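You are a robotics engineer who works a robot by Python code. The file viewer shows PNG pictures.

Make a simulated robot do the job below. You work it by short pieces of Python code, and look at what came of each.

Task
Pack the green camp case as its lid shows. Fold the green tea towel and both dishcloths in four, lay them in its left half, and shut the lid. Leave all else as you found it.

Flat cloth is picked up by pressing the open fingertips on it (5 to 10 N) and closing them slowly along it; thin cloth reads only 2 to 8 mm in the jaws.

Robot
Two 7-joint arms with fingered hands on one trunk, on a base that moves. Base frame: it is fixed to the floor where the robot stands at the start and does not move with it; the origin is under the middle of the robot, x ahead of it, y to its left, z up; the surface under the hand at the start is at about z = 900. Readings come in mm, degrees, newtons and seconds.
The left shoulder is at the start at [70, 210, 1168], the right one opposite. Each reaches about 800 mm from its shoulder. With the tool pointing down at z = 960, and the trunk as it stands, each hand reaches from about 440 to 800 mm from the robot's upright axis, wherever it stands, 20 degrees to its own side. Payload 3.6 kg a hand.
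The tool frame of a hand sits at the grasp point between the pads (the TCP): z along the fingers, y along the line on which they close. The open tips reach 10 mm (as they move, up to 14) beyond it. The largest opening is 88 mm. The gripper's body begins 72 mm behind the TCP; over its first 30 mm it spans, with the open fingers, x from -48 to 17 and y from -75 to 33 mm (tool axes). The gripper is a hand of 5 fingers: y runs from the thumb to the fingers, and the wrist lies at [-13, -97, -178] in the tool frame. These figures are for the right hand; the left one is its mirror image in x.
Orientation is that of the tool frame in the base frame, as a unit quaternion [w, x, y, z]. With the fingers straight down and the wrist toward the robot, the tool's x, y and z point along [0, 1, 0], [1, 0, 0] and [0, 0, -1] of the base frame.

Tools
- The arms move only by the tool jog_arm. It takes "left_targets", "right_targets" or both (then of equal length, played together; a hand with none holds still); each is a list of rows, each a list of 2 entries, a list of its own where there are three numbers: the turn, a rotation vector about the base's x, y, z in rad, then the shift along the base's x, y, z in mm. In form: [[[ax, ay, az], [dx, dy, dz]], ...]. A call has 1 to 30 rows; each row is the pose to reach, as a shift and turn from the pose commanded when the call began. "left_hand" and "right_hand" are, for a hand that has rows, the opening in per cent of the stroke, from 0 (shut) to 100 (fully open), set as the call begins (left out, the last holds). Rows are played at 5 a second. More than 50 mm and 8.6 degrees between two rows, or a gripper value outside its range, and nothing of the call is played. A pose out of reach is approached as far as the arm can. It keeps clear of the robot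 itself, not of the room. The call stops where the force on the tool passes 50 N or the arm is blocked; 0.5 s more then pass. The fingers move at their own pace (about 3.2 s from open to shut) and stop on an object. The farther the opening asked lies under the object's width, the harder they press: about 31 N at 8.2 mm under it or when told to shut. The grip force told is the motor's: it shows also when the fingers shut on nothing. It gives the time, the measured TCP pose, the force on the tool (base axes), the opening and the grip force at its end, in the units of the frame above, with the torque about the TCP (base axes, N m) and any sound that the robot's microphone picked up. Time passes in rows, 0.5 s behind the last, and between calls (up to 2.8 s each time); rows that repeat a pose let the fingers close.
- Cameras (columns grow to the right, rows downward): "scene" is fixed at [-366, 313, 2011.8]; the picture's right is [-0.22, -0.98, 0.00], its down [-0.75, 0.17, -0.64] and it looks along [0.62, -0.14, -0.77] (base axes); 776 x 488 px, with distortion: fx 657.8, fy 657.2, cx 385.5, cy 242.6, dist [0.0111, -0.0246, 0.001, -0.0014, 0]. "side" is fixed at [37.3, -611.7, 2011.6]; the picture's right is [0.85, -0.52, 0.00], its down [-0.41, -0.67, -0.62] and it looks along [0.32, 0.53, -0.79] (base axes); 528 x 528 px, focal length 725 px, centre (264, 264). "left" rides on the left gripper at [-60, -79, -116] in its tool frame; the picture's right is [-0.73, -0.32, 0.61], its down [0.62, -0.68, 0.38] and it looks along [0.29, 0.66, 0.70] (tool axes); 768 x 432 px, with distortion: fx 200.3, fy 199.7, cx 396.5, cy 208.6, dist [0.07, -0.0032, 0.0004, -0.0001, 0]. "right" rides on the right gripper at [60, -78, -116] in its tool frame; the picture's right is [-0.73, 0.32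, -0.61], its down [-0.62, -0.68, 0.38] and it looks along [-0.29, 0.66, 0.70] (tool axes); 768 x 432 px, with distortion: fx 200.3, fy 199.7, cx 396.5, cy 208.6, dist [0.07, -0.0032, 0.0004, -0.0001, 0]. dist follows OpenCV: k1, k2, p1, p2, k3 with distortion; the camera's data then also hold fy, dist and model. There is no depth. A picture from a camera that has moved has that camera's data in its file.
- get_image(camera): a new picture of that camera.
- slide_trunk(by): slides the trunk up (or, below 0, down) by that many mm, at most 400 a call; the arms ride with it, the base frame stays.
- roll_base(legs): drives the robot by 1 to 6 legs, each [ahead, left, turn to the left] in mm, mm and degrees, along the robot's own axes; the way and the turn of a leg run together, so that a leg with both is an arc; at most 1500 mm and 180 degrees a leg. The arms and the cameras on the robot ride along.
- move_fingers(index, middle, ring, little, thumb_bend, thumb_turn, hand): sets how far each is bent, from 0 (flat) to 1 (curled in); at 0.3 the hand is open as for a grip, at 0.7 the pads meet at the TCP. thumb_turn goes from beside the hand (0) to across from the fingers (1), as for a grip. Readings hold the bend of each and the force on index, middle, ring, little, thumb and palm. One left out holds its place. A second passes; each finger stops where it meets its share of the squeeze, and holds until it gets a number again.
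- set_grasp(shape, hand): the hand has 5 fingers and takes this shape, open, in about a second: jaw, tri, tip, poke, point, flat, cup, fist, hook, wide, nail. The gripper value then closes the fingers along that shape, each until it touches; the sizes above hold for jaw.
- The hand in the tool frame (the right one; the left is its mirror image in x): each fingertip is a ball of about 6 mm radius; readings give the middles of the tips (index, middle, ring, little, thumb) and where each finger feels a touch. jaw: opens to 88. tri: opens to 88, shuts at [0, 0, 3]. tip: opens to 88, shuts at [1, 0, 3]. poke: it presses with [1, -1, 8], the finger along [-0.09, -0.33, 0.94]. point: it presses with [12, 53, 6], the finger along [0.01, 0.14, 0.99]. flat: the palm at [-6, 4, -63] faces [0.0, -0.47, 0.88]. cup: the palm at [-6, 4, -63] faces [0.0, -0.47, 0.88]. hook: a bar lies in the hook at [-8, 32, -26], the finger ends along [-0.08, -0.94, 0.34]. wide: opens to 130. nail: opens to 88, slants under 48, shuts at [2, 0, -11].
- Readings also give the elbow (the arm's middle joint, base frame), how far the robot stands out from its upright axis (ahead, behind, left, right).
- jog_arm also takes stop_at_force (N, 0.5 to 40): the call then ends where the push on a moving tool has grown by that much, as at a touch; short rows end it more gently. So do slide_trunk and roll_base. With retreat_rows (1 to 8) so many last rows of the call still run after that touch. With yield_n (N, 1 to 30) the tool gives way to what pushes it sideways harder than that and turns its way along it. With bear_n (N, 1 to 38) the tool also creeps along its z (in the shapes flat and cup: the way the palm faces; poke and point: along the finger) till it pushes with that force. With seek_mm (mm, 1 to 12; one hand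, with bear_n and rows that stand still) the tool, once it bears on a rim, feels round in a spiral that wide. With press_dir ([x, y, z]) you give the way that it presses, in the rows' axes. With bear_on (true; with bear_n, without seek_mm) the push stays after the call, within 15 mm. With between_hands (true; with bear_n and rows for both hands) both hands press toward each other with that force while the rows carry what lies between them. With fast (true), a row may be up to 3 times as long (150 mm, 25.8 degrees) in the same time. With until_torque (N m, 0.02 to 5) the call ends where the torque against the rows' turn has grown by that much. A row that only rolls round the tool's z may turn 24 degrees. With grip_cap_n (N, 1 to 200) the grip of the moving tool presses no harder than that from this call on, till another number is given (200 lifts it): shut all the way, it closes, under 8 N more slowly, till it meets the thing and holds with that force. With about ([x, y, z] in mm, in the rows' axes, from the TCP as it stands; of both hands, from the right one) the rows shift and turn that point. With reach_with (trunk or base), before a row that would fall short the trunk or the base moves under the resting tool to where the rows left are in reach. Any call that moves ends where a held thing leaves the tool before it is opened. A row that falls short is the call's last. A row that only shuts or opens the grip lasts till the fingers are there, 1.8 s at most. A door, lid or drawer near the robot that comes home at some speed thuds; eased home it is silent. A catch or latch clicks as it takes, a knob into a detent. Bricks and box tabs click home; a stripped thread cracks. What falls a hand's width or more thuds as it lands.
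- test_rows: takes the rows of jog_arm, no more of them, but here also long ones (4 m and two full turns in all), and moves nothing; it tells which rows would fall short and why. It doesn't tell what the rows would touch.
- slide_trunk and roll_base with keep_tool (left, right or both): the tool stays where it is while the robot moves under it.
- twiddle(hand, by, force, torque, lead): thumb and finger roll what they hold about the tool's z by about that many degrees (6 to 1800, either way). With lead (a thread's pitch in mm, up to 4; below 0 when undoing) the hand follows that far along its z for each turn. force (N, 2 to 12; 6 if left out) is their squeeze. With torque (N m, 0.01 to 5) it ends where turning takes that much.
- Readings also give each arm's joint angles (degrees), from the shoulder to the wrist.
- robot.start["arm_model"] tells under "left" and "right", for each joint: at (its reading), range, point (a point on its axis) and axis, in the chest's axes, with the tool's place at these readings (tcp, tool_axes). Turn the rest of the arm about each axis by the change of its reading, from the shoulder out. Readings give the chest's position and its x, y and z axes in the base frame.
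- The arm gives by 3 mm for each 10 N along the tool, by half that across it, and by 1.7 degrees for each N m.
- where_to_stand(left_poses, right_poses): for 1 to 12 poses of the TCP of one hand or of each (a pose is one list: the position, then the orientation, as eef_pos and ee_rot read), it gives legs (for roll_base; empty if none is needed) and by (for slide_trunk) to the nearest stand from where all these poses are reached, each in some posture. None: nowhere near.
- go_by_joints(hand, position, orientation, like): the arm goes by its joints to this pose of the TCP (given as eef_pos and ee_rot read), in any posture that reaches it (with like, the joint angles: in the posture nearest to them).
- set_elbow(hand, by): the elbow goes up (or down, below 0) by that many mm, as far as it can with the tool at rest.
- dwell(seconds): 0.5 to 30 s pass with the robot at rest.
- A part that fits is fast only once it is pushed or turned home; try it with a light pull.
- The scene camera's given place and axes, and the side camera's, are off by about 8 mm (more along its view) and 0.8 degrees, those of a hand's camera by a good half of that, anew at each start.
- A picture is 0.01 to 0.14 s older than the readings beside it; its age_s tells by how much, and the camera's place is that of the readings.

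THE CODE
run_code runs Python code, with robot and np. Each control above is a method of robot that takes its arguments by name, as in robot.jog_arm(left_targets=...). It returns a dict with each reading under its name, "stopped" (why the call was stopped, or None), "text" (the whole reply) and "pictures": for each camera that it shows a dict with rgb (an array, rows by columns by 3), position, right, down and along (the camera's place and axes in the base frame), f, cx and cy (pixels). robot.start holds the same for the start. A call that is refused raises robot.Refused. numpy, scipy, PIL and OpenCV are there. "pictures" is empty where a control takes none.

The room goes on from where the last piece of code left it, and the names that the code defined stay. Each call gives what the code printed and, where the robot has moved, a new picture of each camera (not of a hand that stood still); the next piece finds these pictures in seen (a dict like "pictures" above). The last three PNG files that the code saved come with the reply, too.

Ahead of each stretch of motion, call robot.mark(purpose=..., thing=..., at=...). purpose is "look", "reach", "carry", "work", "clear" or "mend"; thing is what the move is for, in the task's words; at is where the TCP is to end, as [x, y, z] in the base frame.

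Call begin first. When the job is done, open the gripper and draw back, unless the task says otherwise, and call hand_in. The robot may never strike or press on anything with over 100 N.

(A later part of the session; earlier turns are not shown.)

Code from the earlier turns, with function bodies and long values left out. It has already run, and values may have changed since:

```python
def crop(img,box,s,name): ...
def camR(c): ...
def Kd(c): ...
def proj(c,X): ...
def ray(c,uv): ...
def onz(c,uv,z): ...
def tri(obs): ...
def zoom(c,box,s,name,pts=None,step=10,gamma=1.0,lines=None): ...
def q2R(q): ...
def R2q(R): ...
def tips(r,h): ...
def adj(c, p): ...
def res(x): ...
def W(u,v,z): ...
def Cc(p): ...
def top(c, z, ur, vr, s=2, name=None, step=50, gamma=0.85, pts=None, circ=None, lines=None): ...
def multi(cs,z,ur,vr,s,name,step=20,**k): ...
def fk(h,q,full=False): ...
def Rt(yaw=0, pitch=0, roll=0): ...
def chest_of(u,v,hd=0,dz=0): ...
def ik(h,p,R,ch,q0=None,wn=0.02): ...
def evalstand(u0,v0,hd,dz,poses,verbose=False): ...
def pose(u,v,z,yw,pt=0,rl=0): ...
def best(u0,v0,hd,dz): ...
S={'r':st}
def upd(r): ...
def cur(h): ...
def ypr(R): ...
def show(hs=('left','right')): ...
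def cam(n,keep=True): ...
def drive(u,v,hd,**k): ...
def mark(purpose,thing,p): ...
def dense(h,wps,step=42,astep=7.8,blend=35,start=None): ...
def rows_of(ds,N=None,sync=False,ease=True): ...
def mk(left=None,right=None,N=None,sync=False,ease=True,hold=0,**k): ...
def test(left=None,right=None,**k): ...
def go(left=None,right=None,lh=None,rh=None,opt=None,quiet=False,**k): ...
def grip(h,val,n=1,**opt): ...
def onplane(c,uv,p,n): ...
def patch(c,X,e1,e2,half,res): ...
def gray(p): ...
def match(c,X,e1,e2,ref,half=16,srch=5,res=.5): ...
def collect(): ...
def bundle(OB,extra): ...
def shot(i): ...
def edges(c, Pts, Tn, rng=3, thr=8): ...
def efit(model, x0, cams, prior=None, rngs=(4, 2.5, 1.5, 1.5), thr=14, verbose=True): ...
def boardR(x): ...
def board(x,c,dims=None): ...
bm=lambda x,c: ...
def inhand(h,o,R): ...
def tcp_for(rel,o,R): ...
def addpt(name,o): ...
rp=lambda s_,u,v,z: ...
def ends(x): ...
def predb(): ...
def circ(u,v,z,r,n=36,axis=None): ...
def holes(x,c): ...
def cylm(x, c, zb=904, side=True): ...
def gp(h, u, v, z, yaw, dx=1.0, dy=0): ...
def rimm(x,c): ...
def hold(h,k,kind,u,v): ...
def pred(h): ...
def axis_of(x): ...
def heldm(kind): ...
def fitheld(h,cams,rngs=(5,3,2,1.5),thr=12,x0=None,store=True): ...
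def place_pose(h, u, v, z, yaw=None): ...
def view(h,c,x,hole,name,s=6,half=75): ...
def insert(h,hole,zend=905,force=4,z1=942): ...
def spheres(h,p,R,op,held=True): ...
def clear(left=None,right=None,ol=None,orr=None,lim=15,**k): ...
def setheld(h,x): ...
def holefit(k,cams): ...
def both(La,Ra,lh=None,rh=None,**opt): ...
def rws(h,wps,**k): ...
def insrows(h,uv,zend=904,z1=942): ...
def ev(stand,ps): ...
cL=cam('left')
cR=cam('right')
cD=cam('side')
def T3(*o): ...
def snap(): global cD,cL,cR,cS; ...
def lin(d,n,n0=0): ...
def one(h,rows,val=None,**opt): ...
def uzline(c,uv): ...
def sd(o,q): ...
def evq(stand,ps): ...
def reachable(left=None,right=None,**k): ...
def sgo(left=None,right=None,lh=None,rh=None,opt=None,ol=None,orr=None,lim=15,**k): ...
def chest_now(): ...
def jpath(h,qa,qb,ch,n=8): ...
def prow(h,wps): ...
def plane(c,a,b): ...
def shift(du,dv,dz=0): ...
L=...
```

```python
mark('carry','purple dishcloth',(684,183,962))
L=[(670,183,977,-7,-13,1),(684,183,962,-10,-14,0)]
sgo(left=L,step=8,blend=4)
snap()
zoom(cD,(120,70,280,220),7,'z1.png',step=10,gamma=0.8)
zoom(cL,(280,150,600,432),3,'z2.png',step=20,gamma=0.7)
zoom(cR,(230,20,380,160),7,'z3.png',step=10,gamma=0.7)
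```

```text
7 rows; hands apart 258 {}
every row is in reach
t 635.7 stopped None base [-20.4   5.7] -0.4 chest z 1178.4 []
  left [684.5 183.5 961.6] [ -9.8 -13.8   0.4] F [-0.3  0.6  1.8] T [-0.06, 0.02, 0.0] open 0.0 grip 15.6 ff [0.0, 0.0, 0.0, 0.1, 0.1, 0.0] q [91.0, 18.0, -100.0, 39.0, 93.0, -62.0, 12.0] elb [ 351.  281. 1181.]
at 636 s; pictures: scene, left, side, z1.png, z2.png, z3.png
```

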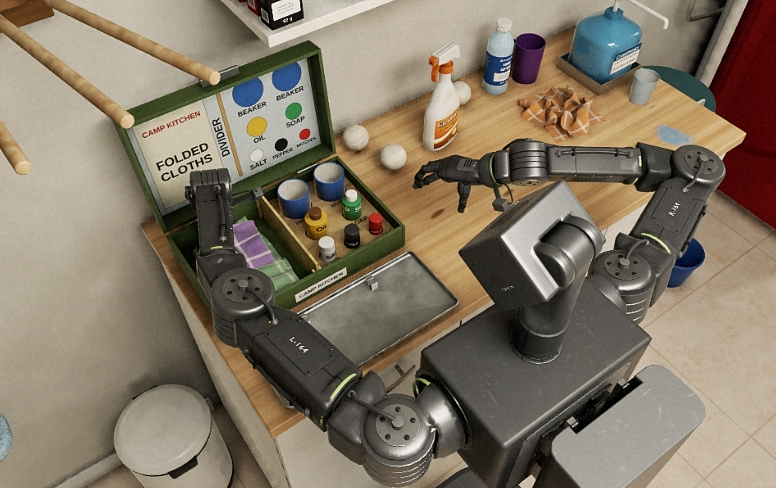

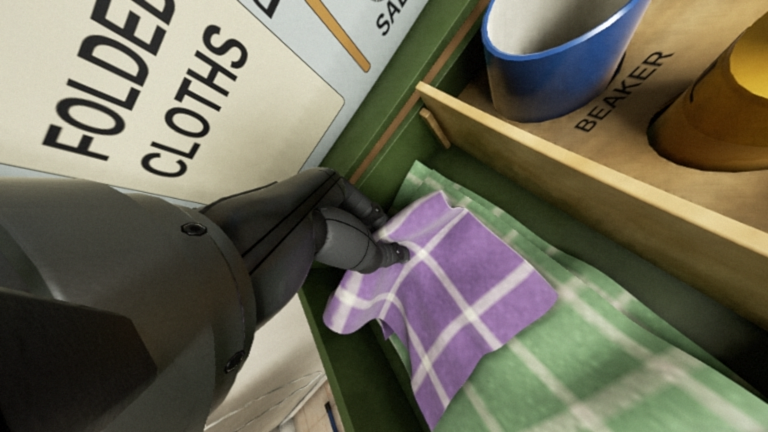

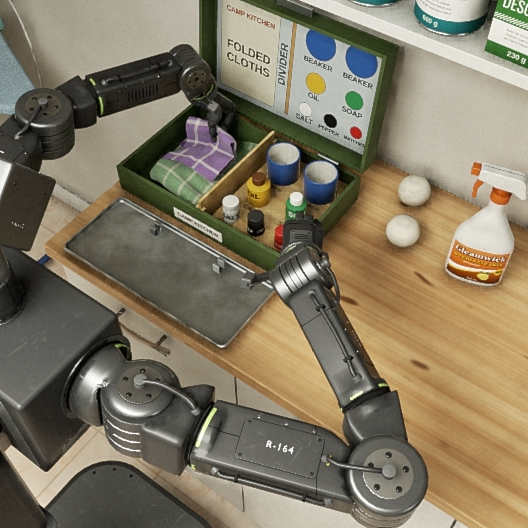

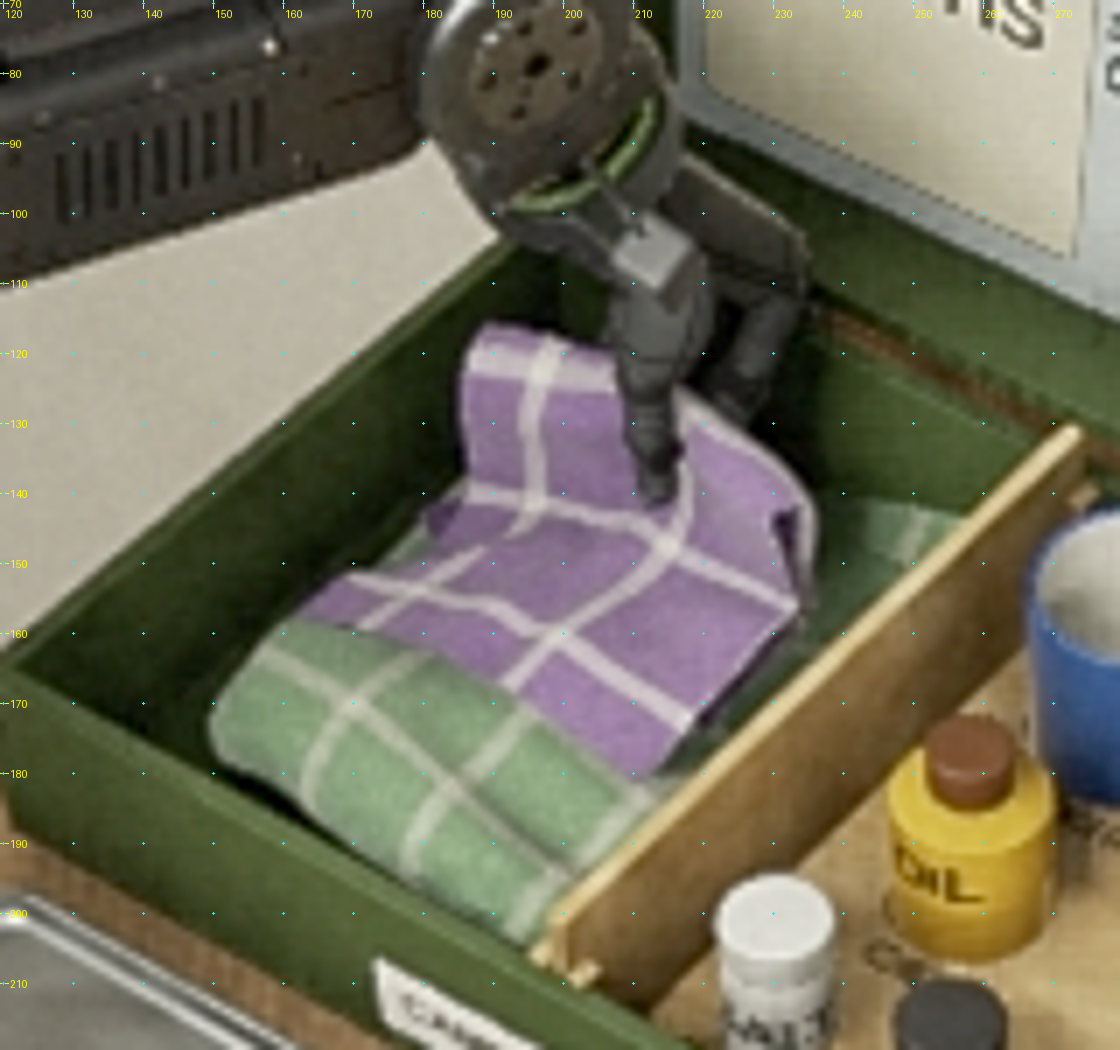

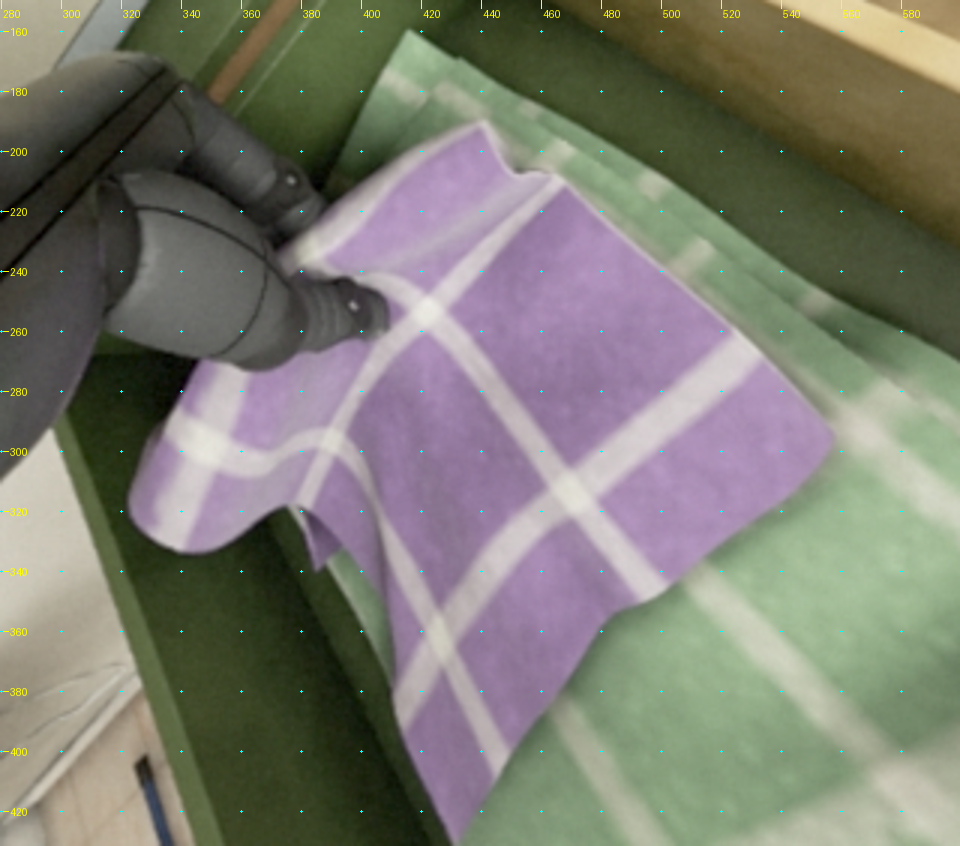

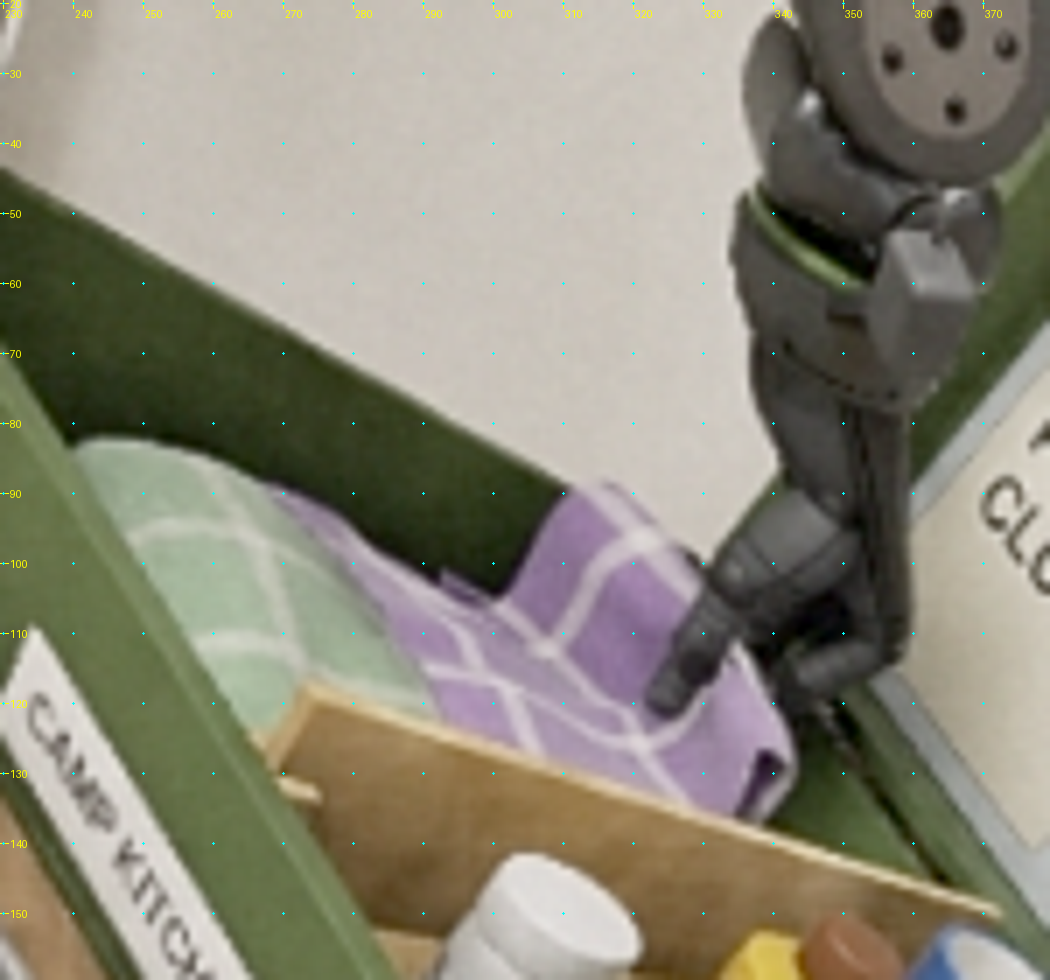

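```python
zoom(cD,(150,110,245,190),12,'z1.png',step=5,gamma=0.7)
zoom(cL,(350,280,470,432),7,'z2.png',step=10,gamma=0.6)
zoom(cR,(260,80,330,130),14,'z3.png',step=5,gamma=0.6)
T3((cD,(180.5,143.5)),(cL,(385.5,339.5)),(cR,(293,101)))
T3((cD,(162.5,157.5)),(cR,(268,88.5)))
T3((cD,(211,181)),(cL,(557,294)))
T3((cD,(234,156)),(cL,(467,208)))
T3((cD,(186,140)),(cL,(380,318)))
```

```text
[643.6 253.2 935.5] [0.7, 1.5, 0.2]
[585.9 251.8 939.1] [0.5, 0.7]
[595.5 131.7 931.4] [0.3, 1.1]
[666.5 125.6 949.8] [0.5, 1.4]
[660.  250.6 933.3] [0.0, 0.1]
at 636 s; pictures: z1.png, z2.png, z3.png
```

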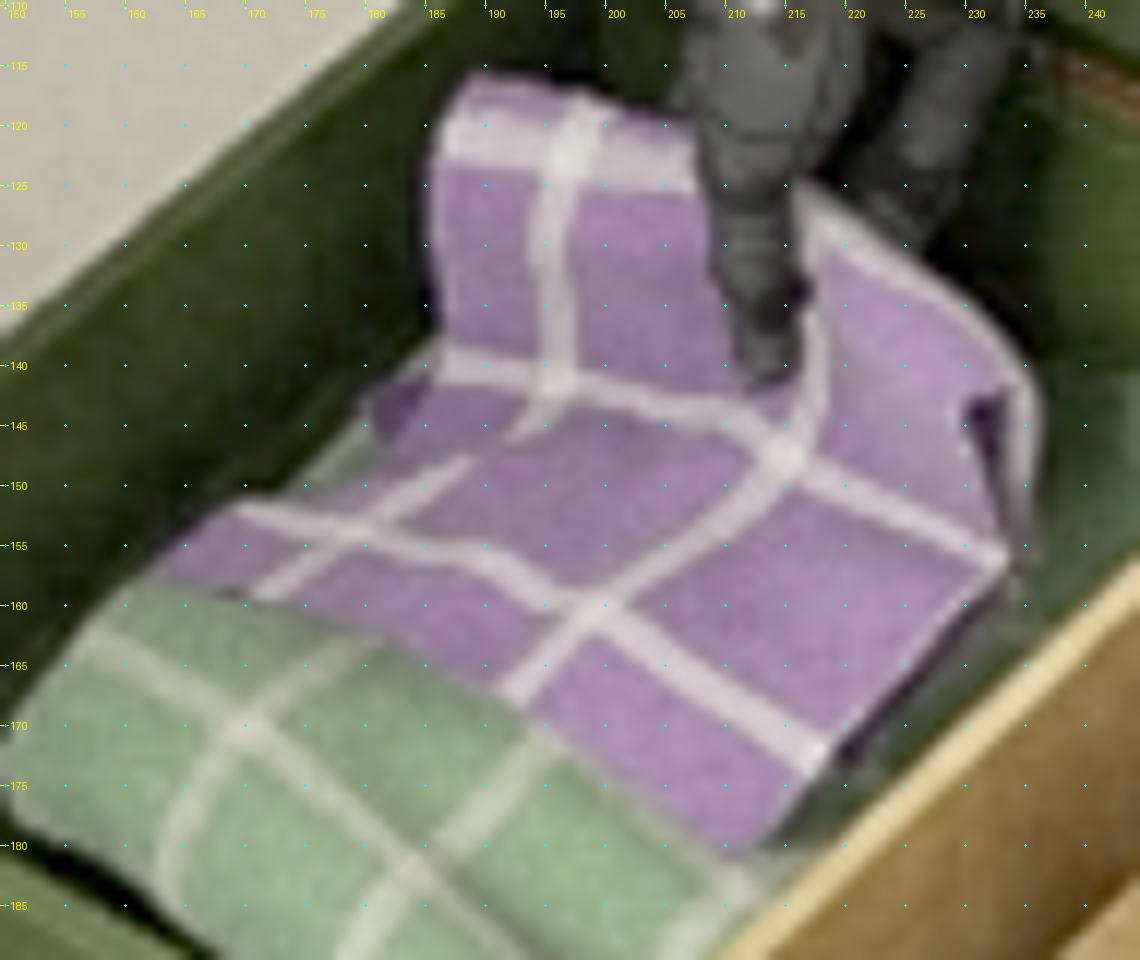

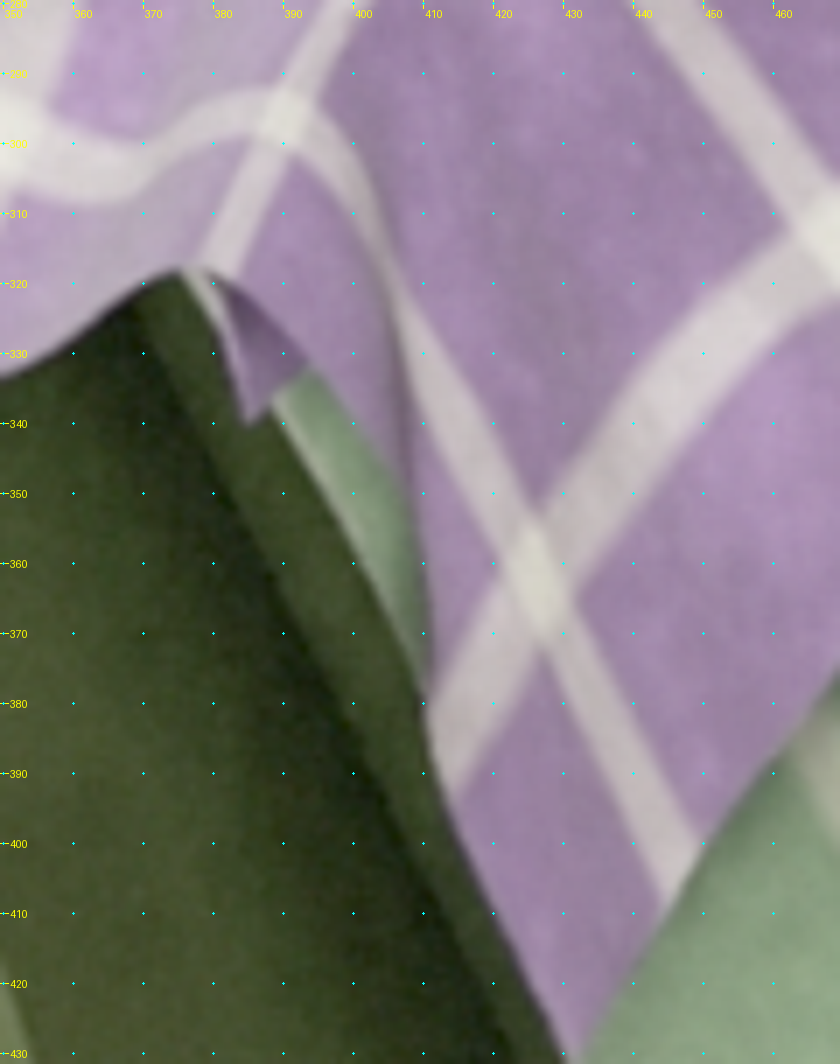

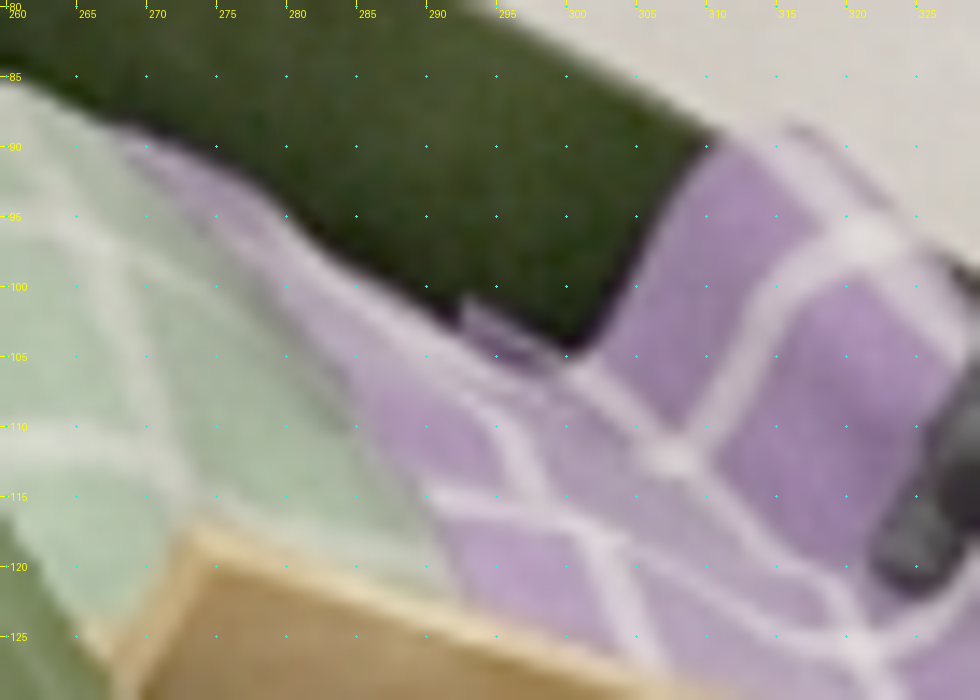

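```python
mark('mend','purple dishcloth',(668,183,1052))
L=[(688,183,1005,-6,-5,2),(690,183,1058,0,14,5),(668,183,1052,0,44,5)]
sgo(left=L,step=18,blend=8)
snap()
zoom(cD,(130,60,280,200),7,'z1.png',step=10,gamma=0.8)
zoom(cL,(280,130,600,432),3,'z2.png',step=20,gamma=0.7)
zoom(cR,(240,0,400,150),7,'z3.png',step=10,gamma=0.7)
```

```text
11 rows; hands apart 229 {}
every row is in reach
t 638.3 stopped None base [-20.3   5.6] -0.4 chest z 1177.1 []
  left [ 667.4  182.9 1051.9] [-0.1 43.7  4.8] F [-0.3 -2.5 -2.1] T [0.12, -0.28, 0.36] open 0.0 grip 16.3 ff [0.0, 0.0, 0.0, 0.0, 0.1, 0.0] q [97.0, 42.0, -111.0, 100.0, 3.0, -60.0, 101.0] elb [ 295.  399. 1198.]
at 639 s; pictures: scene, left, side, z1.png, z2.png, z3.png
```

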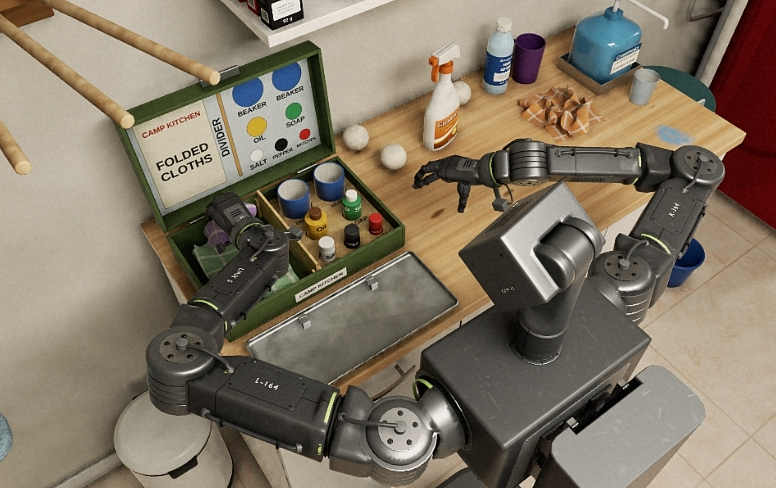

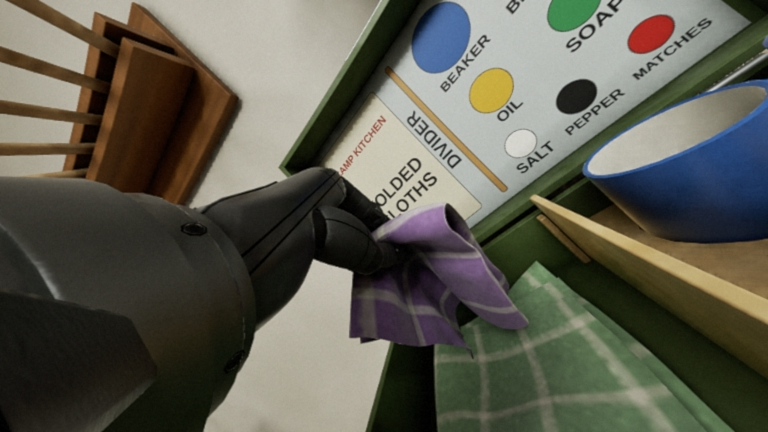

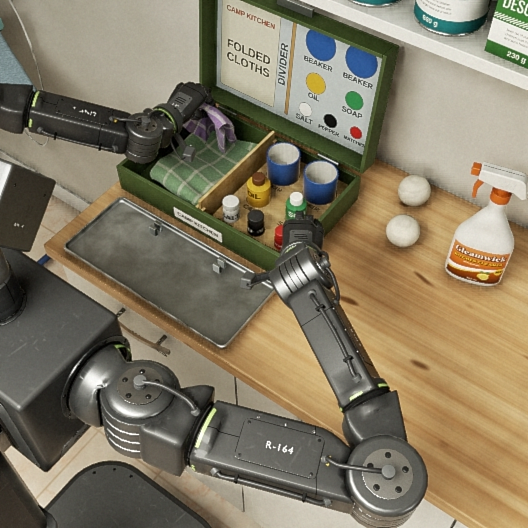

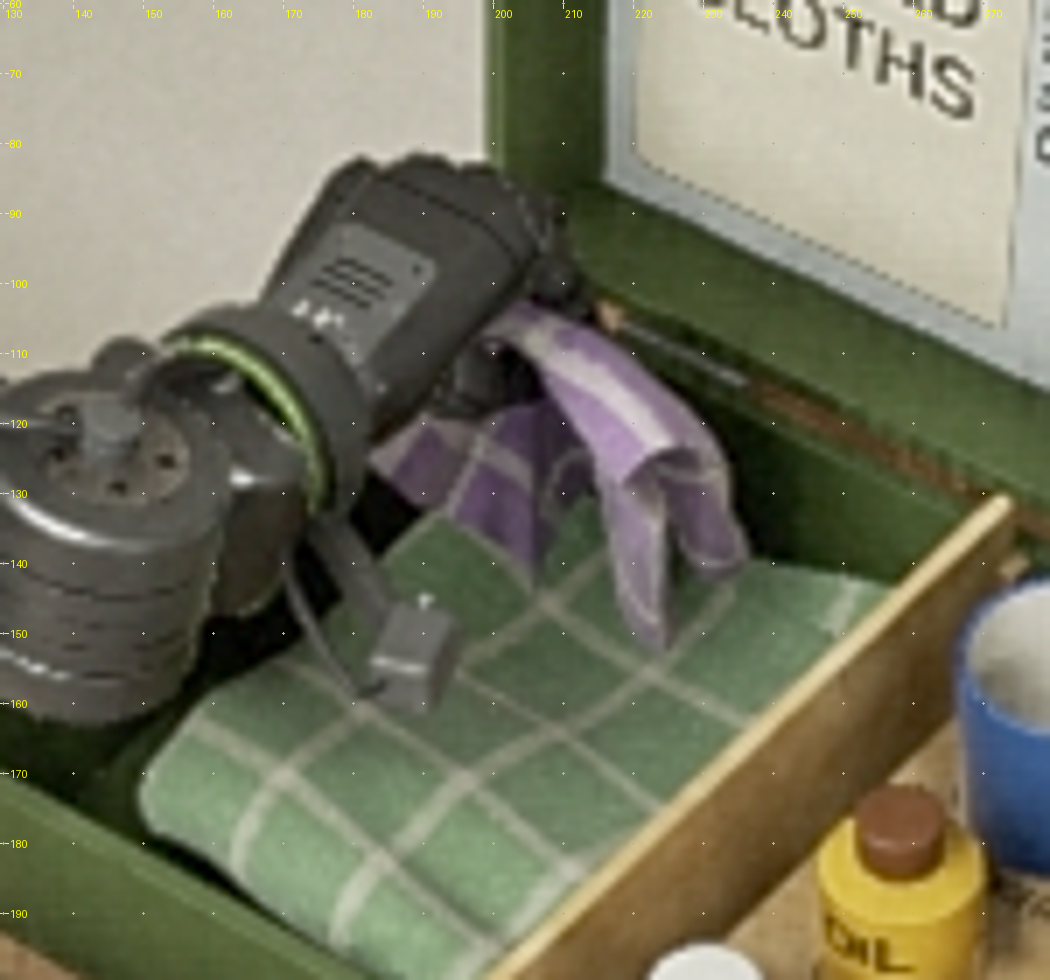

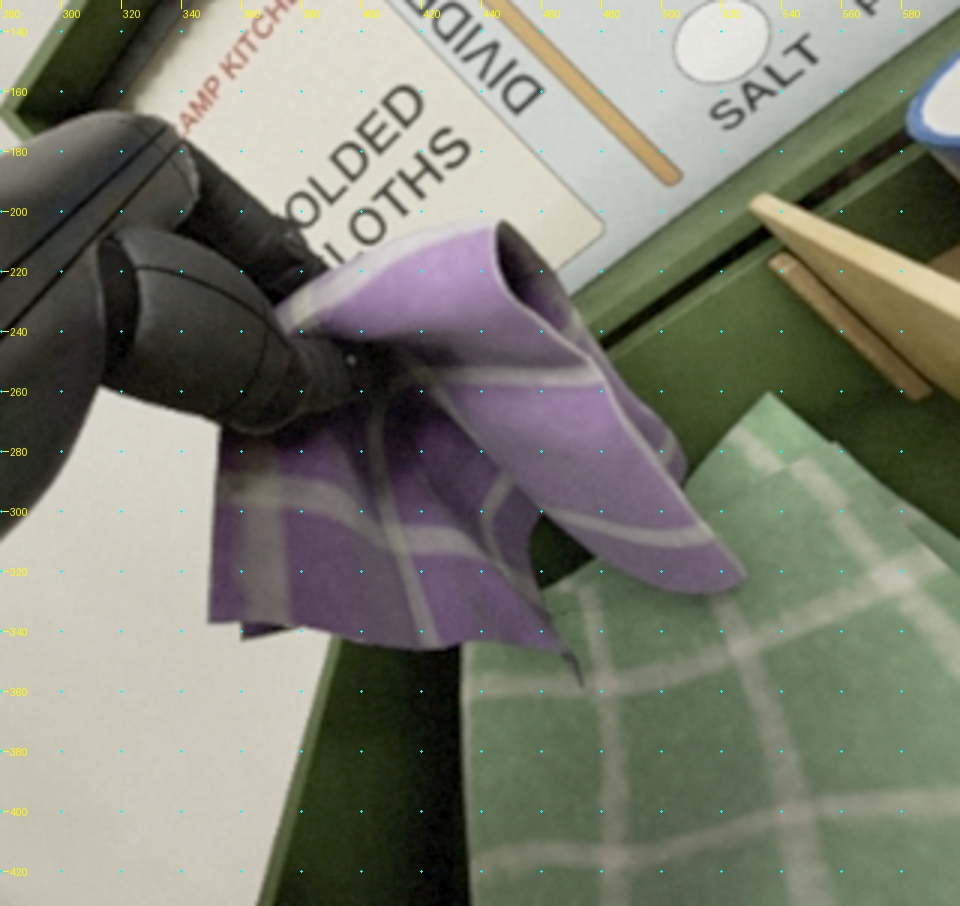

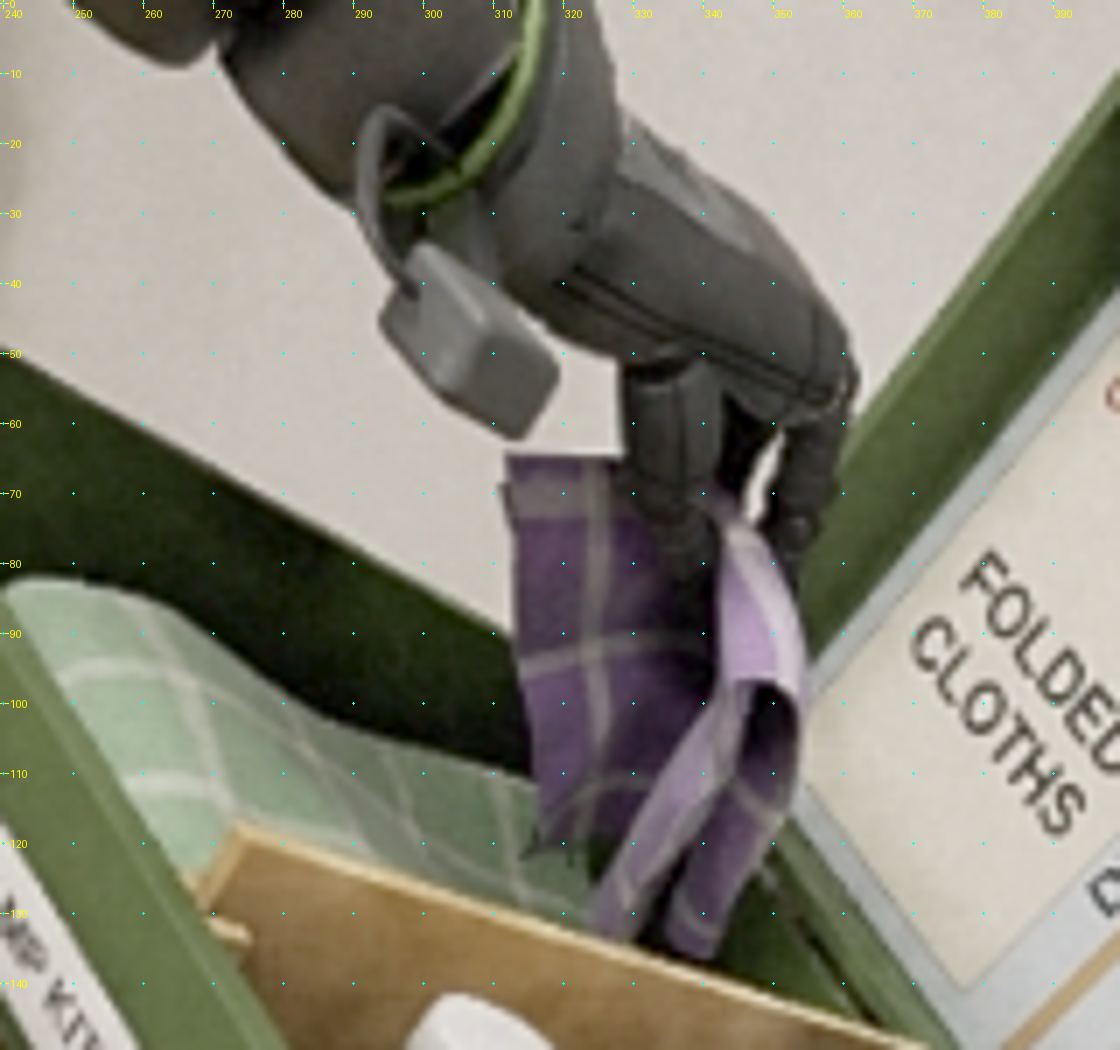

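```python
T3((cD,(205.7,143)),(cL,(473,358)),(cR,(314,122)))
T3((cD,(224,152)),(cL,(528,322)))
T3((cD,(234,142)),(cL,(508,288)),(cR,(340,136)))
T3((cD,(213.5,127)),(cL,(459,303)))
T3((cD,(182,125)),(cL,(349,337)),(cR,(312,65)))
T3((cD,(222,125)),(cL,(445,204)),(cR,(347,97)))
print(Cc(tips(S['r'],'left')))
```

```text
[683.6 216.  925.4] [0.1, 1.6, 0.4]
[666.2 150.7 947.3] [0.3, 1.1]
[703.1 150.6 950.4] [0.8, 2.4, 1.6]
[696.7 197.8 966.9] [1.9, 4.4]
[ 600.6  200.8 1042.9] [0.5, 4.7, 1.1]
[ 636.6  128.  1052.7] [0.9, 5.1, 2.3]
[[ 673.7  178.6 1050.4]
 [ 672.3  191.1 1052. ]
 [ 665.1  206.2 1051.7]
 [ 658.3  217.1 1060.2]
 [ 663.4  183.5 1043.4]]
at 639 s; pictures: none, as the robot has not moved
```

```python
mark('mend','purple dishcloth',(345,-235,1140))
sgo(left=[(640,175,1110,-4,28,5),(525,110,1140,-10,14,5)],step=28)
drive(-197,-340,0)
snap();show()
```

```text
9 rows; hands apart 217 {}
every row is in reach
t 640.8 stopped None base [-20.3   5.6] -0.4 chest z 1178.8 []
  left [ 525.3  110.6 1140.9] [-10.   14.4   5.1] F [-0.3 -1.  -1. ] T [0.1, -0.12, 0.09] open 0.0 grip 16.2 ff [0.1, 0.0, 0.0, 0.1, 0.1, 0.0] q [122.0, 42.0, -107.0, 117.0, 63.0, -68.0, 72.0] elb [ 263.  397. 1305.]
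t 643.7 stopped None base [-198.7 -343.6] 0.7 chest z 1178.8 []
  left [ 348.  -231.9 1141.3] [-9.3 14.4  5.1] F [-0.4 -0.5 -1.2] T [0.04, -0.15, 0.04] open 0.0 grip 16.2 ff [0.0, 0.0, 0.0, 0.0, 0.0, 0.1] q [122.0, 42.0, -107.0, 117.0, 63.0, -68.0, 72.0] elb [  84.   53. 1305.]
  right [ 268.9 -514.9 1071.7] [33.4 21.1  0. ] F [-1.1 -1.1 -0.3] T [0.13, -0.11, -0.04] open 82.7 grip 0.1 ff [0.0, 0.0, 0.0, 0.0, 0.1, 0.1] q [82.0, 77.0, -75.0, 136.0, 62.0, -45.0, 38.0] elb [ -26. -845. 1172.]
at 644 s; pictures: scene, right, left, side
```

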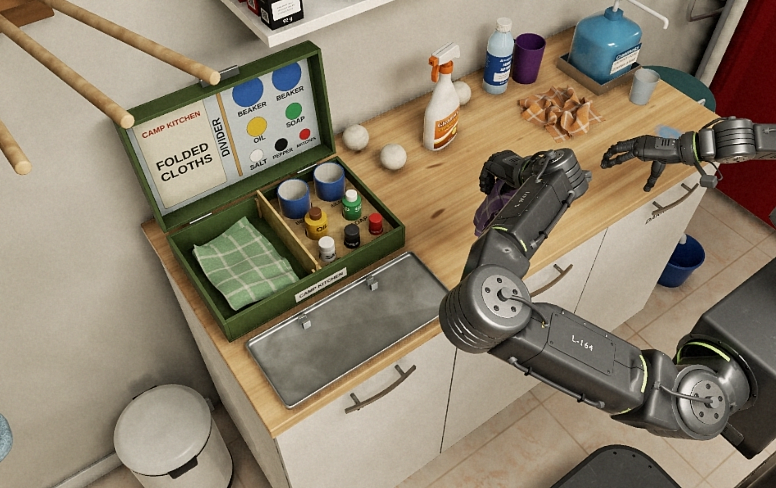

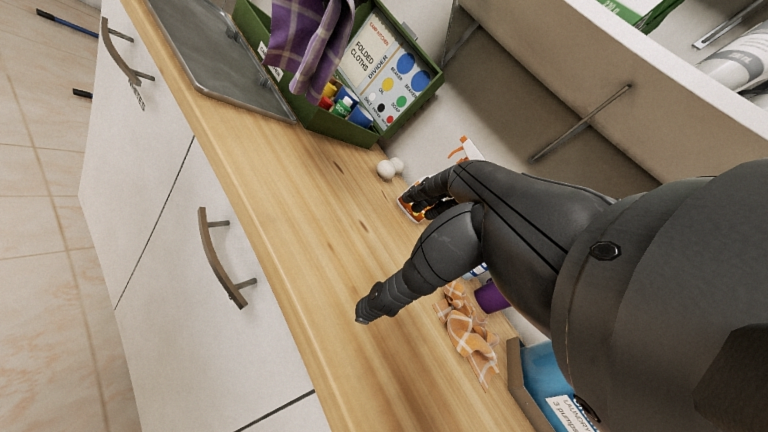

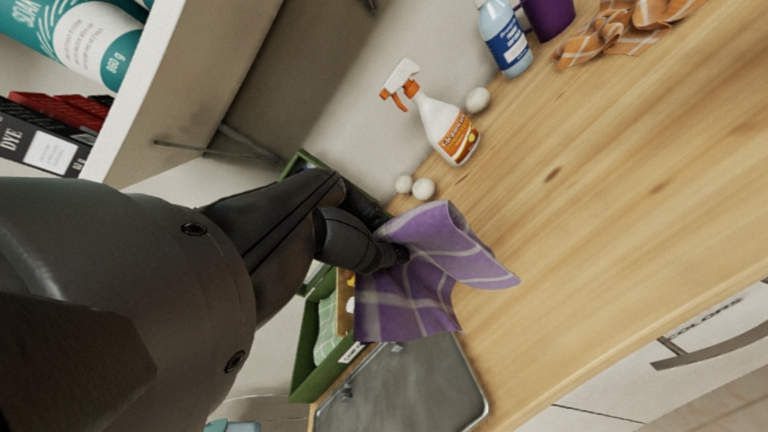

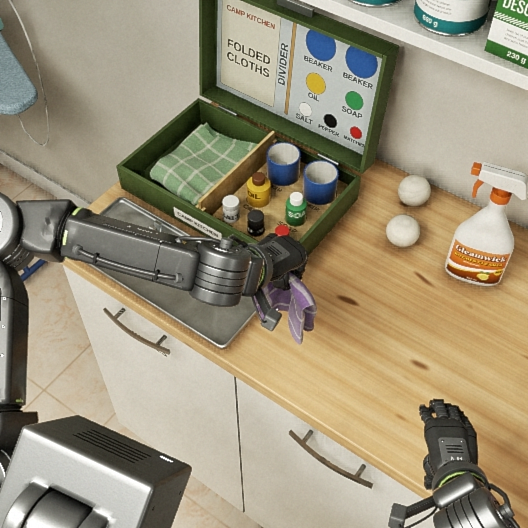

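```python
mark('mend','purple dishcloth',(414,-238,936))
L=[(330,-238,1040,-10,12,6),(342,-238,1010,-10,6,6,{'step':12}),(370,-238,985,-10,-4,5,{'step':12}),(396,-238,958,-10,-15,3,{'step':12}),(414,-238,936,-10,-24,0,{'step':12})]
sgo(left=L,step=28,blend=5)
snap()
zoom(cD,(240,270,380,400),8,'z1.png',step=10,gamma=0.8)
zoom(cL,(280,150,600,432),3,'z2.png',step=20,gamma=0.7)
zoom(cR,(220,40,380,200),7,'z3.png',step=10,gamma=0.7)
```

```text
17 rows; hands apart 158 {}
every row is in reach
t 648.1 stopped None base [-198.7 -343.6] 0.7 chest z 1178.8 []
  left [ 414.3 -237.2  936.1] [-10.  -24.    0.1] F [-0.8  1.   1.8] T [-0.14, -0.09, 0.02] open 0.0 grip 15.6 ff [0.0, 0.0, 0.0, 0.0, 0.0, 0.0] q [95.0, 20.0, -108.0, 66.0, 94.0, -66.0, 35.0] elb [ 168.  -48. 1198.]
at 648 s; pictures: scene, left, side, z1.png, z2.png, z3.png
```

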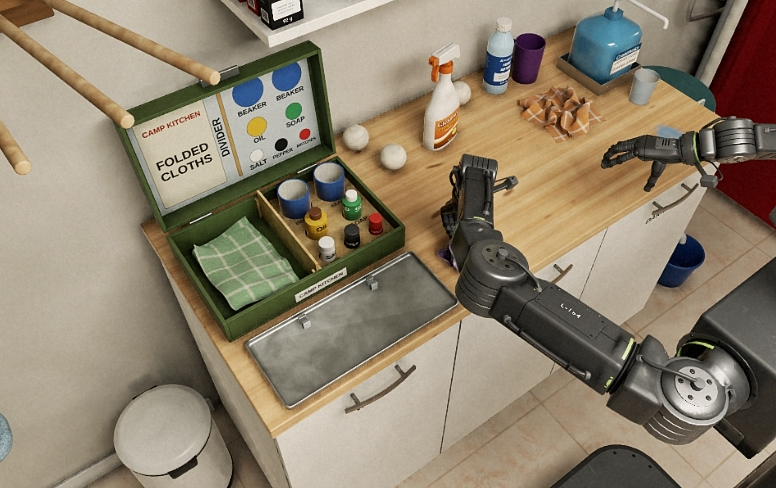

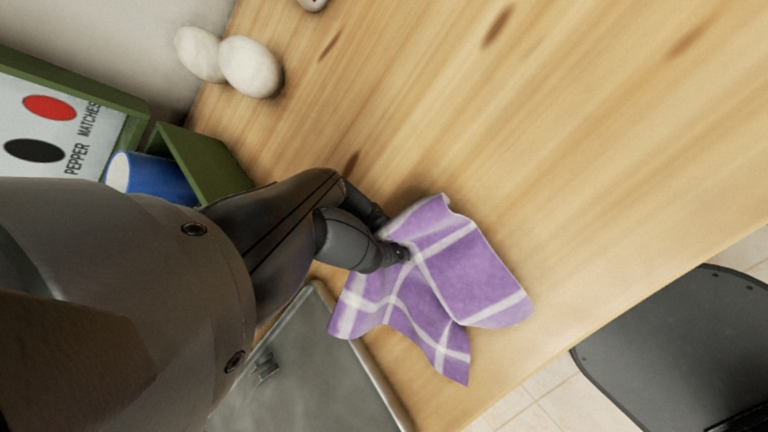

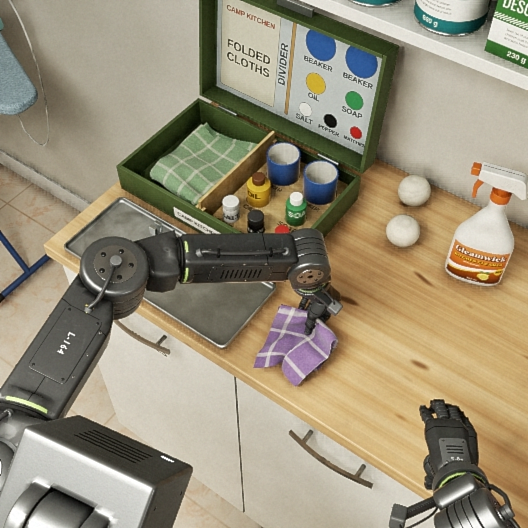

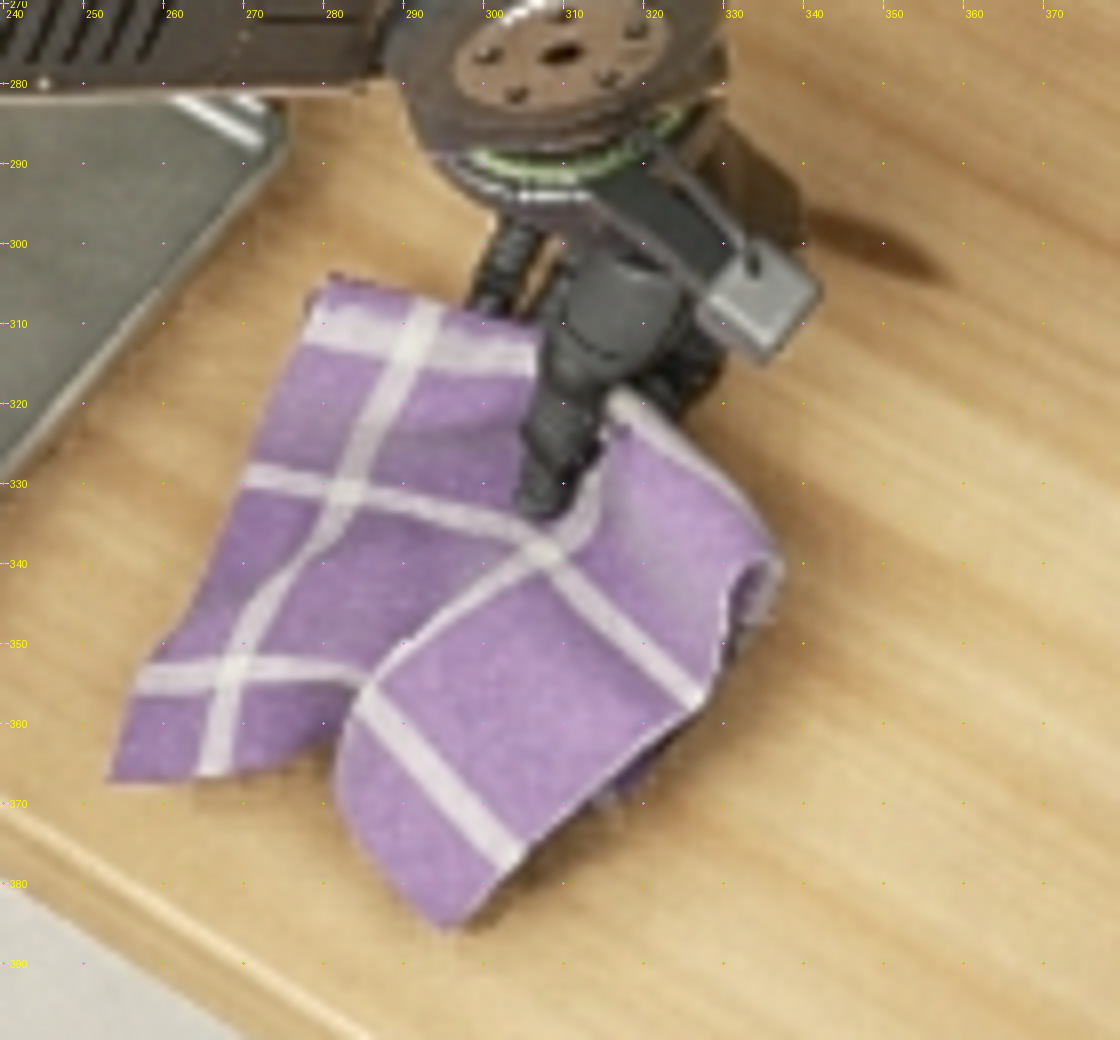

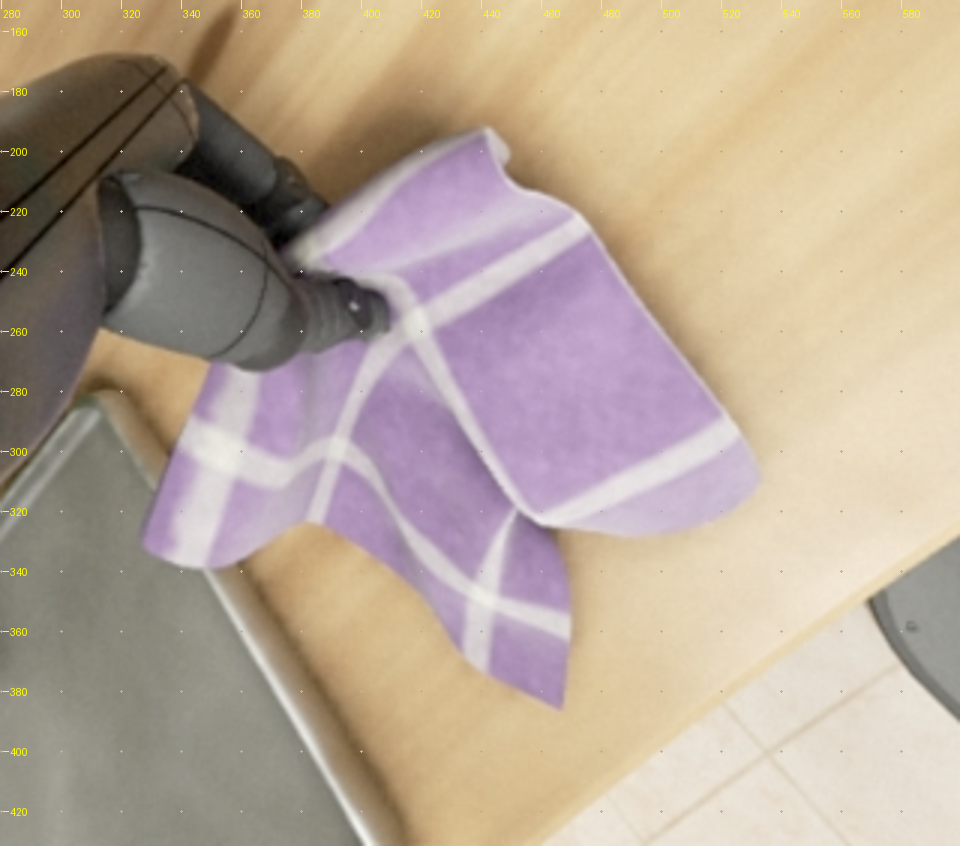

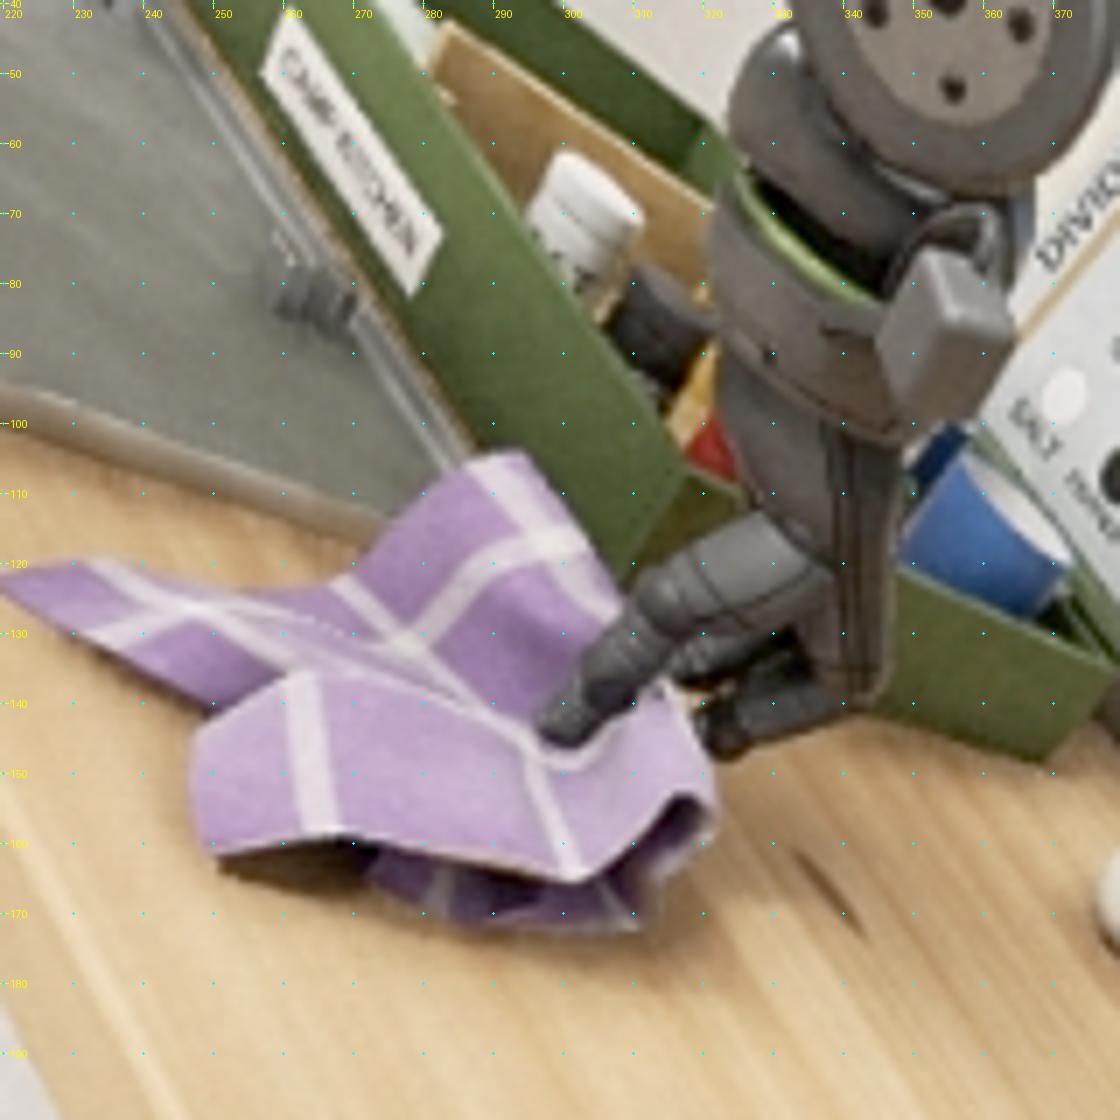

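```python
mark('mend','purple dishcloth',(436,-238,932))
sgo(left=[(436,-238,932,-11,-25,0)],step=7)
mark('clear','purple dishcloth',(464,-238,946))
rows=[shift(1,0,1),shift(2,0,2),shift(4,0,4),shift(7,0,5)]+[shift(7+k*6,0,5+k*2.2) for k in range(1,5)]
one('left',rows,val=38)
snap()
multi([cD,cL,cR],910,(280,500),(-340,-140),3,'m.png',step=20)
zoom(cR,(220,60,380,200),7,'z3.png',step=10,gamma=0.7)
```

```text
5 rows; hands apart 178 {}
every row is in reach
t 649.5 stopped None base [-198.7 -343.6] 0.7 chest z 1178.8 []
  left [ 436.3 -238.1  931.9] [-10.7 -24.7  -0.3] F [-0.2  1.2  1.6] T [-0.16, -0.01, -0.01] open 0.0 grip 16.2 ff [0.0, 0.0, 0.0, 0.1, 0.1, 0.0] q [93.0, 16.0, -106.0, 54.0, 96.0, -68.0, 27.0] elb [ 174.  -74. 1185.]
t 652.2 stopped None base [-198.7 -343.6] 0.7 chest z 1178.8 []
  left [ 467.3 -237.4  945.4] [-10.7 -24.8  -0.2] F [-0.3  0.8  1.6] T [-0.09, -0.04, -0.01] open 33.9 grip 0.2 ff [0.0, 0.0, 0.0, 0.0, 0.0, 0.1] q [91.0, 7.0, -103.0, 34.0, 98.0, -71.0, 16.0] elb [ 180. -119. 1177.]
  right [ 269.6 -514.3 1071.5] [33.4 21.1  0. ] F [-1.3 -0.2 -0.1] T [0.05, -0.14, -0.1] open 82.7 grip 0.0 ff [0.1, 0.0, 0.0, 0.0, 0.0, 0.0] q [82.0, 77.0, -75.0, 137.0, 62.0, -45.0, 38.0] elb [ -27. -845. 1172.]
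at 652 s; pictures: scene, left, side, m.png, z3.png
```

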